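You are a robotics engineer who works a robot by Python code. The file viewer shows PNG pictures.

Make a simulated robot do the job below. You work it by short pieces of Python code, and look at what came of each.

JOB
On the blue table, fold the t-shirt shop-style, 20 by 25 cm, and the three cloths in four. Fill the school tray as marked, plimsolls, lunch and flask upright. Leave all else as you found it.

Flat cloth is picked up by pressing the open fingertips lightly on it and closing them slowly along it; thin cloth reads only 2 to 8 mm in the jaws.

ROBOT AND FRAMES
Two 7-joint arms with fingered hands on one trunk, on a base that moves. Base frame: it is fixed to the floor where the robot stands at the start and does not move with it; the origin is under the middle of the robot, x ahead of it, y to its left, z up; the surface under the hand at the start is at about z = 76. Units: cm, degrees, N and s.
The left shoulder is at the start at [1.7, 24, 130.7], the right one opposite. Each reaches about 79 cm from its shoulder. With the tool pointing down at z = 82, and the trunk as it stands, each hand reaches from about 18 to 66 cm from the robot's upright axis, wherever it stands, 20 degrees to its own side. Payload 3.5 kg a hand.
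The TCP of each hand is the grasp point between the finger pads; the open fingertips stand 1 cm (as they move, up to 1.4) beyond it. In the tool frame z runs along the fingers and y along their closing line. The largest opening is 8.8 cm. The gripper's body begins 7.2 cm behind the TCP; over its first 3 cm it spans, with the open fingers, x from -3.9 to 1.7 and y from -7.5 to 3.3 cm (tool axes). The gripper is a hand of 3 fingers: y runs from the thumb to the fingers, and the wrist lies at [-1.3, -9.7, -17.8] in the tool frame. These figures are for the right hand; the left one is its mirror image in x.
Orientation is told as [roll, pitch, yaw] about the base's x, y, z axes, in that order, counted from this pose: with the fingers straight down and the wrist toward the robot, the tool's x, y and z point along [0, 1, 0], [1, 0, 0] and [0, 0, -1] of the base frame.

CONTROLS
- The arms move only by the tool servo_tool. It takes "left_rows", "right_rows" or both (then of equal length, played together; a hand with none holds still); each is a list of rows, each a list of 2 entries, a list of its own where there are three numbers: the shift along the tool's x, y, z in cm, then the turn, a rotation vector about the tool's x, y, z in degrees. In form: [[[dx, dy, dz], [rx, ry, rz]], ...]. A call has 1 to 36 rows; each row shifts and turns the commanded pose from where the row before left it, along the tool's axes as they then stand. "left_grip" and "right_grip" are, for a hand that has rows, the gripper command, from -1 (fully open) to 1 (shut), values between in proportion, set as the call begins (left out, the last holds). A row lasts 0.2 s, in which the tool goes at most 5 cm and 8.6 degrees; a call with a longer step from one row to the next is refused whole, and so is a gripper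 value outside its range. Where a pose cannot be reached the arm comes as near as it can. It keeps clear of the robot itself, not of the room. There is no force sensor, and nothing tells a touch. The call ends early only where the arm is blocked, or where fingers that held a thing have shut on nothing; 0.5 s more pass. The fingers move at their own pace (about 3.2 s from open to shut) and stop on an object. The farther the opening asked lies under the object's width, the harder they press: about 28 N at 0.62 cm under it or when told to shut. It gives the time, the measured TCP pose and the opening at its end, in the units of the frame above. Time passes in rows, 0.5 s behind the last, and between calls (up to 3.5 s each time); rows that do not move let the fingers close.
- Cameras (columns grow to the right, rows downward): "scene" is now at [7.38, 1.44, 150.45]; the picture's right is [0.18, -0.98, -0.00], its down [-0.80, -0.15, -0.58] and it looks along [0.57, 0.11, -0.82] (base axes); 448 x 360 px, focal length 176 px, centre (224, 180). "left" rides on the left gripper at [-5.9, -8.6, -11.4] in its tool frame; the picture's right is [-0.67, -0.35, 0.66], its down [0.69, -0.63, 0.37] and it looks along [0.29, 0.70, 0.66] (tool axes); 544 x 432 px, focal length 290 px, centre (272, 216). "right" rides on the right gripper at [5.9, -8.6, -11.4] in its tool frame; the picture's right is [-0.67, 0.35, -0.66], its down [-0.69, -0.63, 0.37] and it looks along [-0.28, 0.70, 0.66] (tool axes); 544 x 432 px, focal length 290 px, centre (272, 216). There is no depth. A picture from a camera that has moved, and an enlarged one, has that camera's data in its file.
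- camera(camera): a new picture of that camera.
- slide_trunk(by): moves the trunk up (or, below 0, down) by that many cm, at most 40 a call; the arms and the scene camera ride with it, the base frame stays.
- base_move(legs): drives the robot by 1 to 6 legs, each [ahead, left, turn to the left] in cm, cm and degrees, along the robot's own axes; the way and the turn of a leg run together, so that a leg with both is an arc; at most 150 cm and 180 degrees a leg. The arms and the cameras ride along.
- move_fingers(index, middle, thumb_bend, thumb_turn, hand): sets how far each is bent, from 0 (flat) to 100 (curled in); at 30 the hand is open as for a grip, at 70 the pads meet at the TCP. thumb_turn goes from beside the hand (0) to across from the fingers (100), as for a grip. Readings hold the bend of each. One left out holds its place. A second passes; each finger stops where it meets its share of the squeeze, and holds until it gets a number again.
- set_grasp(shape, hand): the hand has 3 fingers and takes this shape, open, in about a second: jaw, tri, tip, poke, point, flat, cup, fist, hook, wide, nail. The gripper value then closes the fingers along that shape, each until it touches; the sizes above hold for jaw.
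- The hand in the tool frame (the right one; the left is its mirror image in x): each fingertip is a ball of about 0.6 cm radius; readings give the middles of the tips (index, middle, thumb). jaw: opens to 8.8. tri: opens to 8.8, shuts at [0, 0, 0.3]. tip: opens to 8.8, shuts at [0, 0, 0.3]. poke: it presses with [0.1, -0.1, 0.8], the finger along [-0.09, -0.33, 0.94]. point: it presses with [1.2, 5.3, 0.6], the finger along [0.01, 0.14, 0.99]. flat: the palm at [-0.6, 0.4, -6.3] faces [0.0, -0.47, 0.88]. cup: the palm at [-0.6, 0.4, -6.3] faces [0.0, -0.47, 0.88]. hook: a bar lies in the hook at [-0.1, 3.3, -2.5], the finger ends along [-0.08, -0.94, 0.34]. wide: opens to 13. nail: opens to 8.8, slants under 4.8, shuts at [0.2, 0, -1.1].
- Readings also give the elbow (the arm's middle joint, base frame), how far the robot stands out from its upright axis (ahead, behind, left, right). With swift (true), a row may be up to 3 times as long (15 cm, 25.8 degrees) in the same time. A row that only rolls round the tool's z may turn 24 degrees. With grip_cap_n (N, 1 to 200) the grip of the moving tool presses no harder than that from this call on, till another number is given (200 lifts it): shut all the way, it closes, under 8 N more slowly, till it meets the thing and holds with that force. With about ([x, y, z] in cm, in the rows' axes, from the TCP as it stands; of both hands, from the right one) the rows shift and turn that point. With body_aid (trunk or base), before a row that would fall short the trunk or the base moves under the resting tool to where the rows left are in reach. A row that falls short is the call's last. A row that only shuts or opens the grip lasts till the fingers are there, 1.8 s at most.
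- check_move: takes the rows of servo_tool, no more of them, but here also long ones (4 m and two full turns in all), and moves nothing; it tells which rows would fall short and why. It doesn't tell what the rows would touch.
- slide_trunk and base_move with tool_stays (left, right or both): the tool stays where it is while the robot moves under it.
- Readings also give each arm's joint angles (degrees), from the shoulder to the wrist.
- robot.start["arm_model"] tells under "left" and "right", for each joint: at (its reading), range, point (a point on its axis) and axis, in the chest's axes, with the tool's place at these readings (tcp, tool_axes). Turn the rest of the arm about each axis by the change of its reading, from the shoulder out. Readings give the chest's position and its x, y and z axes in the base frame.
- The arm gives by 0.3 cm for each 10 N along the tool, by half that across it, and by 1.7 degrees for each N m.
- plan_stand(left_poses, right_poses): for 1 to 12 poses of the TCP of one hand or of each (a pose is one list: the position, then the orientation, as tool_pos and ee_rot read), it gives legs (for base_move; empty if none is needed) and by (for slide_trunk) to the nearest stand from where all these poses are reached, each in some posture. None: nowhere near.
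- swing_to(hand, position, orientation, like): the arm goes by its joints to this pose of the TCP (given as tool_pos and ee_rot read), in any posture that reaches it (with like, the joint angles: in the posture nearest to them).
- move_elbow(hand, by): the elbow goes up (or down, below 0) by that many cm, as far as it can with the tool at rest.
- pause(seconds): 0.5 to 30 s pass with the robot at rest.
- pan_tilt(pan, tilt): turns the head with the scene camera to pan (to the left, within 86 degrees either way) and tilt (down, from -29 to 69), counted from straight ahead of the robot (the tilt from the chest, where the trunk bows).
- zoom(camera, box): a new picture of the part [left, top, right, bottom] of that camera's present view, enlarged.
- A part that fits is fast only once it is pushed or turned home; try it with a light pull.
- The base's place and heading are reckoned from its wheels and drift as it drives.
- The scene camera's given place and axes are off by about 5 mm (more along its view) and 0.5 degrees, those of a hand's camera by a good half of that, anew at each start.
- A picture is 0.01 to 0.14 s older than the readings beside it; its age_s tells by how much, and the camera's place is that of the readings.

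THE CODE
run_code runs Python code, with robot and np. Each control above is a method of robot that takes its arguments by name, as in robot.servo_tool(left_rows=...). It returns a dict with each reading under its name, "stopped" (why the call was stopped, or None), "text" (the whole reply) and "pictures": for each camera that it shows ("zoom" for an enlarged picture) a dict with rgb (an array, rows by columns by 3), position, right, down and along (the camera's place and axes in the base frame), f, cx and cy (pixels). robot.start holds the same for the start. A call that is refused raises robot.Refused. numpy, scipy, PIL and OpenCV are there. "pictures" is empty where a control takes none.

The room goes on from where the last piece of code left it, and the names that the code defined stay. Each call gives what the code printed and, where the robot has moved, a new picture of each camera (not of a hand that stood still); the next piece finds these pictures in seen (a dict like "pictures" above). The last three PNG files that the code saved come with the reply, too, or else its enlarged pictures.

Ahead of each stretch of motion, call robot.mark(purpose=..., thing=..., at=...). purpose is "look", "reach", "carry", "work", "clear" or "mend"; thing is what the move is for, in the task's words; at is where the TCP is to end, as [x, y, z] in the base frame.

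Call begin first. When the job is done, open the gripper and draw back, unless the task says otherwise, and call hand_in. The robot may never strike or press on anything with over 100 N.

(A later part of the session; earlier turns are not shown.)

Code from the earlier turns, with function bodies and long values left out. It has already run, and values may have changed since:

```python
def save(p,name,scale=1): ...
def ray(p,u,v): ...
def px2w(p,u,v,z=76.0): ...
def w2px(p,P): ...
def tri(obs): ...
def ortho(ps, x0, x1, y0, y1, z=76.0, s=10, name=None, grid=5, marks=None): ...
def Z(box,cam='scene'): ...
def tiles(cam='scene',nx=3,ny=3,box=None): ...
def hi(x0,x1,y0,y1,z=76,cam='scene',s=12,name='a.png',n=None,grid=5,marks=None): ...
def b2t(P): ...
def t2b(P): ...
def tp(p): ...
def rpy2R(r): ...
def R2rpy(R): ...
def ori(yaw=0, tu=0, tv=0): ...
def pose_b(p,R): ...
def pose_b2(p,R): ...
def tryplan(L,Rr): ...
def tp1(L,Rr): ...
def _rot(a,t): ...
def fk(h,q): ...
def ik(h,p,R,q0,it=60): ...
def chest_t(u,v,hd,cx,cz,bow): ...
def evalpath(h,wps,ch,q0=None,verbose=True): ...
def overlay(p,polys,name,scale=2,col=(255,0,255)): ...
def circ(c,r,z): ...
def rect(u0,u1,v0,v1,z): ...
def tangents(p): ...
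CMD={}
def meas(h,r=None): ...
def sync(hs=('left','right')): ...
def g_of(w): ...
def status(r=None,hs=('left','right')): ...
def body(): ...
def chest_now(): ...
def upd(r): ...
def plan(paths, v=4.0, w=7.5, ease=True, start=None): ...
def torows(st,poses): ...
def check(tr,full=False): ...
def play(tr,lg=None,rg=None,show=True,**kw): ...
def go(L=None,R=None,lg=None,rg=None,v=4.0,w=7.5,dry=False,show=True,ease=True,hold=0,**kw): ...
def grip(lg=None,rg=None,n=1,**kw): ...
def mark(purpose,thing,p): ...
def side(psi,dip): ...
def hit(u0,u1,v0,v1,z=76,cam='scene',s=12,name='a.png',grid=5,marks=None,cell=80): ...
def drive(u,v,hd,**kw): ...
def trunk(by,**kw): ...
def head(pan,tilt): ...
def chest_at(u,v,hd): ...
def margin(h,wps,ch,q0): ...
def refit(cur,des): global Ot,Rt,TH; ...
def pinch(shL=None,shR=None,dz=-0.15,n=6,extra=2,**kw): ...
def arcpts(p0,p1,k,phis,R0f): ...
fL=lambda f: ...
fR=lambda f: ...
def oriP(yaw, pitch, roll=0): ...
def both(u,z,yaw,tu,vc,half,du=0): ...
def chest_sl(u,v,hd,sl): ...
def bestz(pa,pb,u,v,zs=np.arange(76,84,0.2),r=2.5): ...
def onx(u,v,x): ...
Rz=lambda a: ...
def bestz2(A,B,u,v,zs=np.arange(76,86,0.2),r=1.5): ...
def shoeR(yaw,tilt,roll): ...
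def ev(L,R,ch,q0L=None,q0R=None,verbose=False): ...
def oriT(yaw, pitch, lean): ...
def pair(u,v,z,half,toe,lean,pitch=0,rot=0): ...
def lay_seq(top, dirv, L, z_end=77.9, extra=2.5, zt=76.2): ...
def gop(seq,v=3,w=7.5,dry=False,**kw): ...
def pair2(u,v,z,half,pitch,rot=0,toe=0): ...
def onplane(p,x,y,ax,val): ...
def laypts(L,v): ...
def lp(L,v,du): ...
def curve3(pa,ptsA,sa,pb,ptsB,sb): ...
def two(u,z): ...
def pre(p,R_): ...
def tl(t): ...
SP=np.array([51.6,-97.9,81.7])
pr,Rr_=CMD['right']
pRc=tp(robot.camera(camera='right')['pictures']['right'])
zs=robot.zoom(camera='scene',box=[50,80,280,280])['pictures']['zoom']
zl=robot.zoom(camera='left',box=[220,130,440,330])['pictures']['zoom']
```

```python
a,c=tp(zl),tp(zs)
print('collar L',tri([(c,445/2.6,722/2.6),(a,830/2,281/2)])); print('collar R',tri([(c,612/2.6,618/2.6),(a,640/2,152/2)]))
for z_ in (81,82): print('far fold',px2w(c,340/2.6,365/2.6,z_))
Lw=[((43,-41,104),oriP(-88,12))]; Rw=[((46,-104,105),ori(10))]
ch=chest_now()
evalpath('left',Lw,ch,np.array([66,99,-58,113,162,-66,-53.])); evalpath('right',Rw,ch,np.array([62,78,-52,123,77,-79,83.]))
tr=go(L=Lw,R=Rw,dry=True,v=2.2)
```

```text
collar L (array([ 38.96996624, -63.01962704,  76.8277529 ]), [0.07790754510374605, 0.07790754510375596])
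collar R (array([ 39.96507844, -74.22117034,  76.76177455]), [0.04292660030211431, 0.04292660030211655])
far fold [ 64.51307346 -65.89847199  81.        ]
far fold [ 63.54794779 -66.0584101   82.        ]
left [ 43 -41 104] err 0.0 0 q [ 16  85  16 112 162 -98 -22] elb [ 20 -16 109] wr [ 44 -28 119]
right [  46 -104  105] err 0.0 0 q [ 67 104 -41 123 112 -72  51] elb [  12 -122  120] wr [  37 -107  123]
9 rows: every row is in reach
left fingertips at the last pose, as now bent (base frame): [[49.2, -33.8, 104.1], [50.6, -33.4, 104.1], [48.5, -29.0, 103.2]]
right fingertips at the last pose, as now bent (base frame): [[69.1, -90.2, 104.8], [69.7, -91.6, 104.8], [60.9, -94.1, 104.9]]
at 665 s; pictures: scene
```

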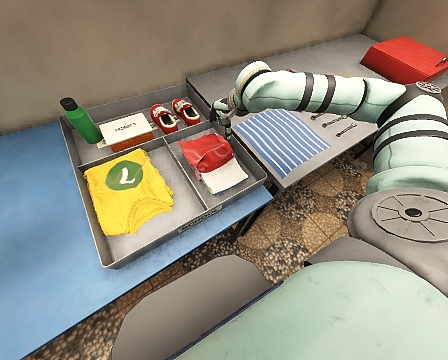

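```python
mark('clear','school tray',Rw[0][0])
go(L=Lw,R=Rw,lg=-1,rg=-1,v=2.2)
p=tp(robot.camera(camera='scene')['pictures']['scene']); save(p,'a.png',2.4)
zs=robot.zoom(camera='scene',box=[50,80,280,280])['pictures']['zoom']; save(zs,'b.png',2.4)
```

```text
left p [ 42.94 -40.65 103.93] dev [-0.06  0.35 -0.07] rdev 0.2 w 8.34 q [ 11  90  18 112 164 -94 -27] elb [ 19 -16 111]
    tips [[42.64, -45.62, 104.8], [44.03, -45.57, 104.71], [42.81, -35.8, 102.8]] bend [30.0, 30.0, 33.0, 98.0]
right p [  45.95 -103.77  105.11] dev [-0.05  0.23  0.11] rdev 0.3 w 8.34 q [ 68 104 -39 124 113 -73  52] elb [  12 -122  120]
    tips [[50.62, -102.45, 104.92], [51.05, -103.86, 104.83], [40.99, -104.63, 104.97]] bend [30.0, 30.0, 33.0, 98.0]
at 668 s; pictures: scene, right, left, a.png, b.png
```

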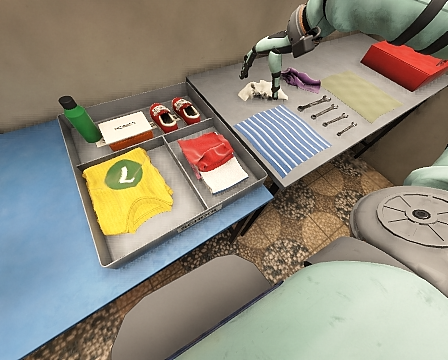

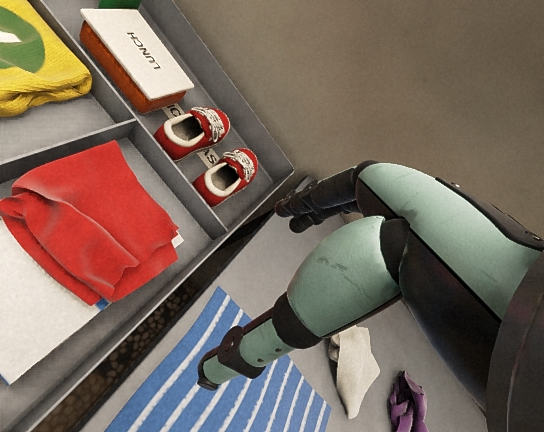

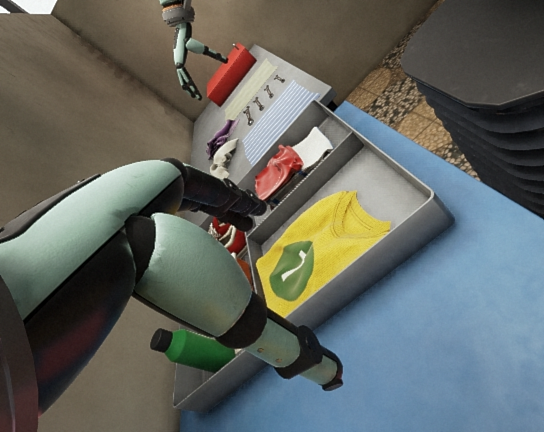

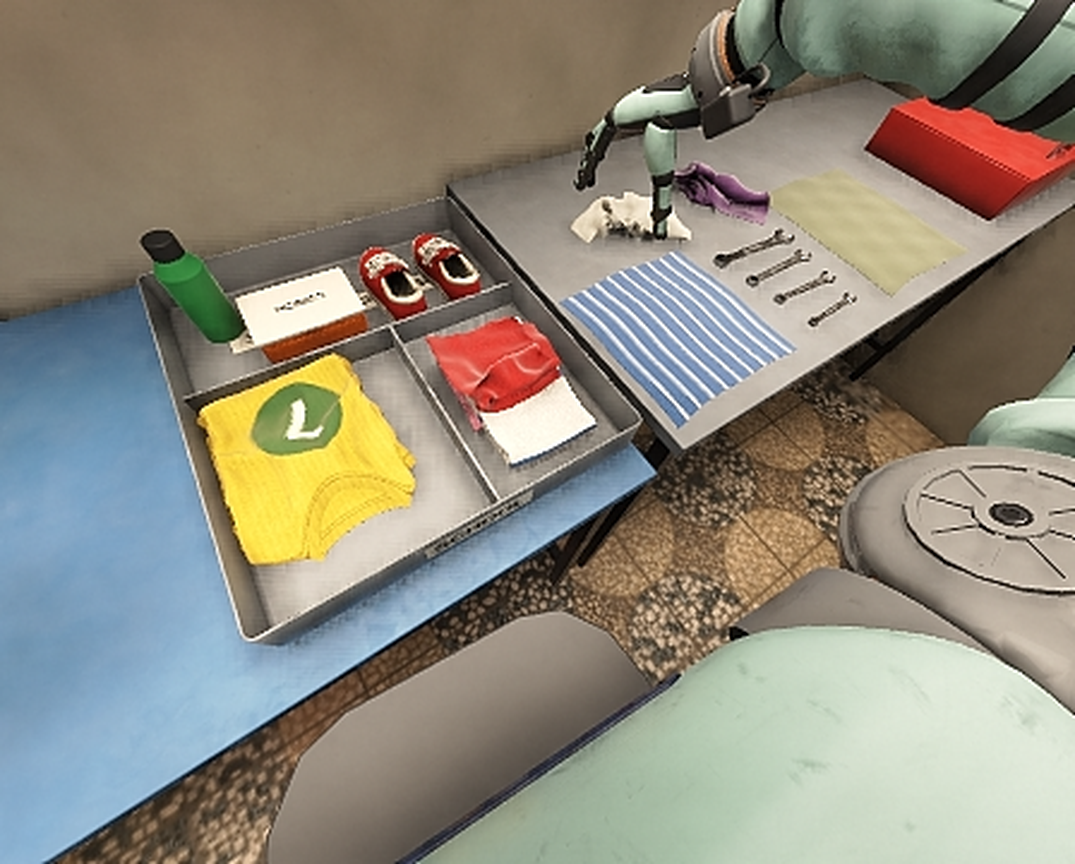

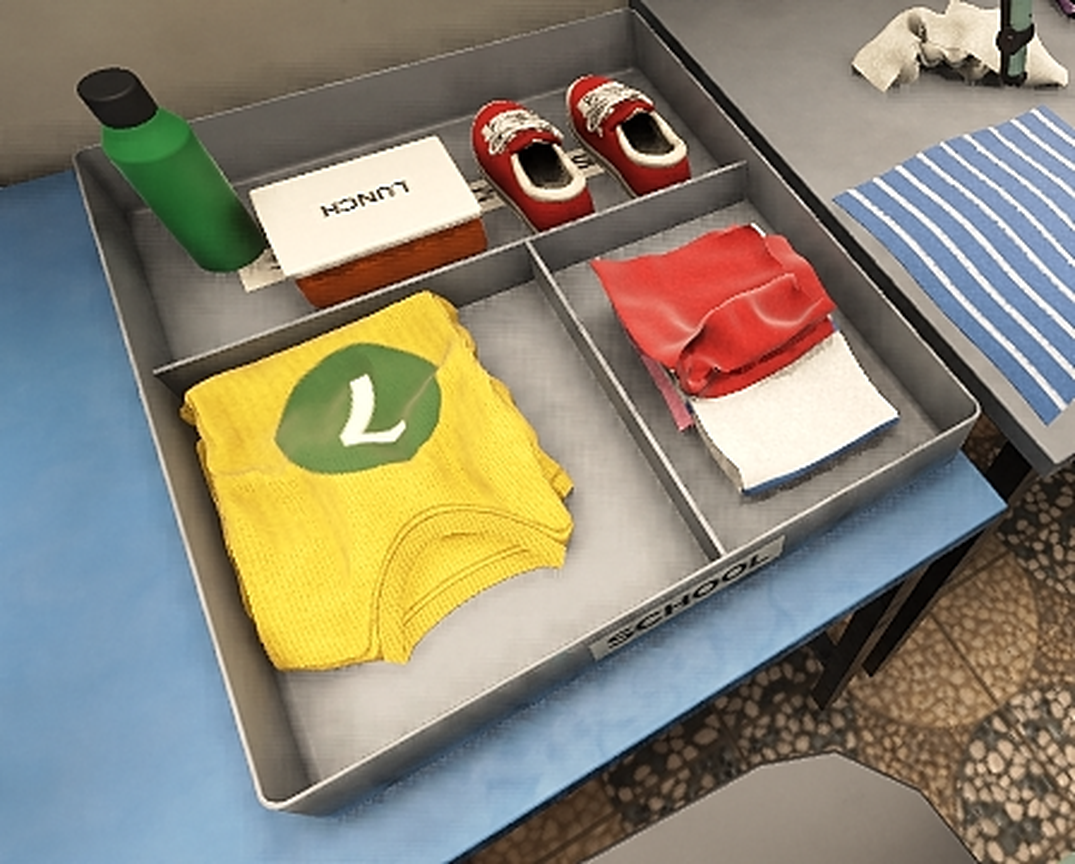

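Request:
hand_in()

```text
Handed in.
```

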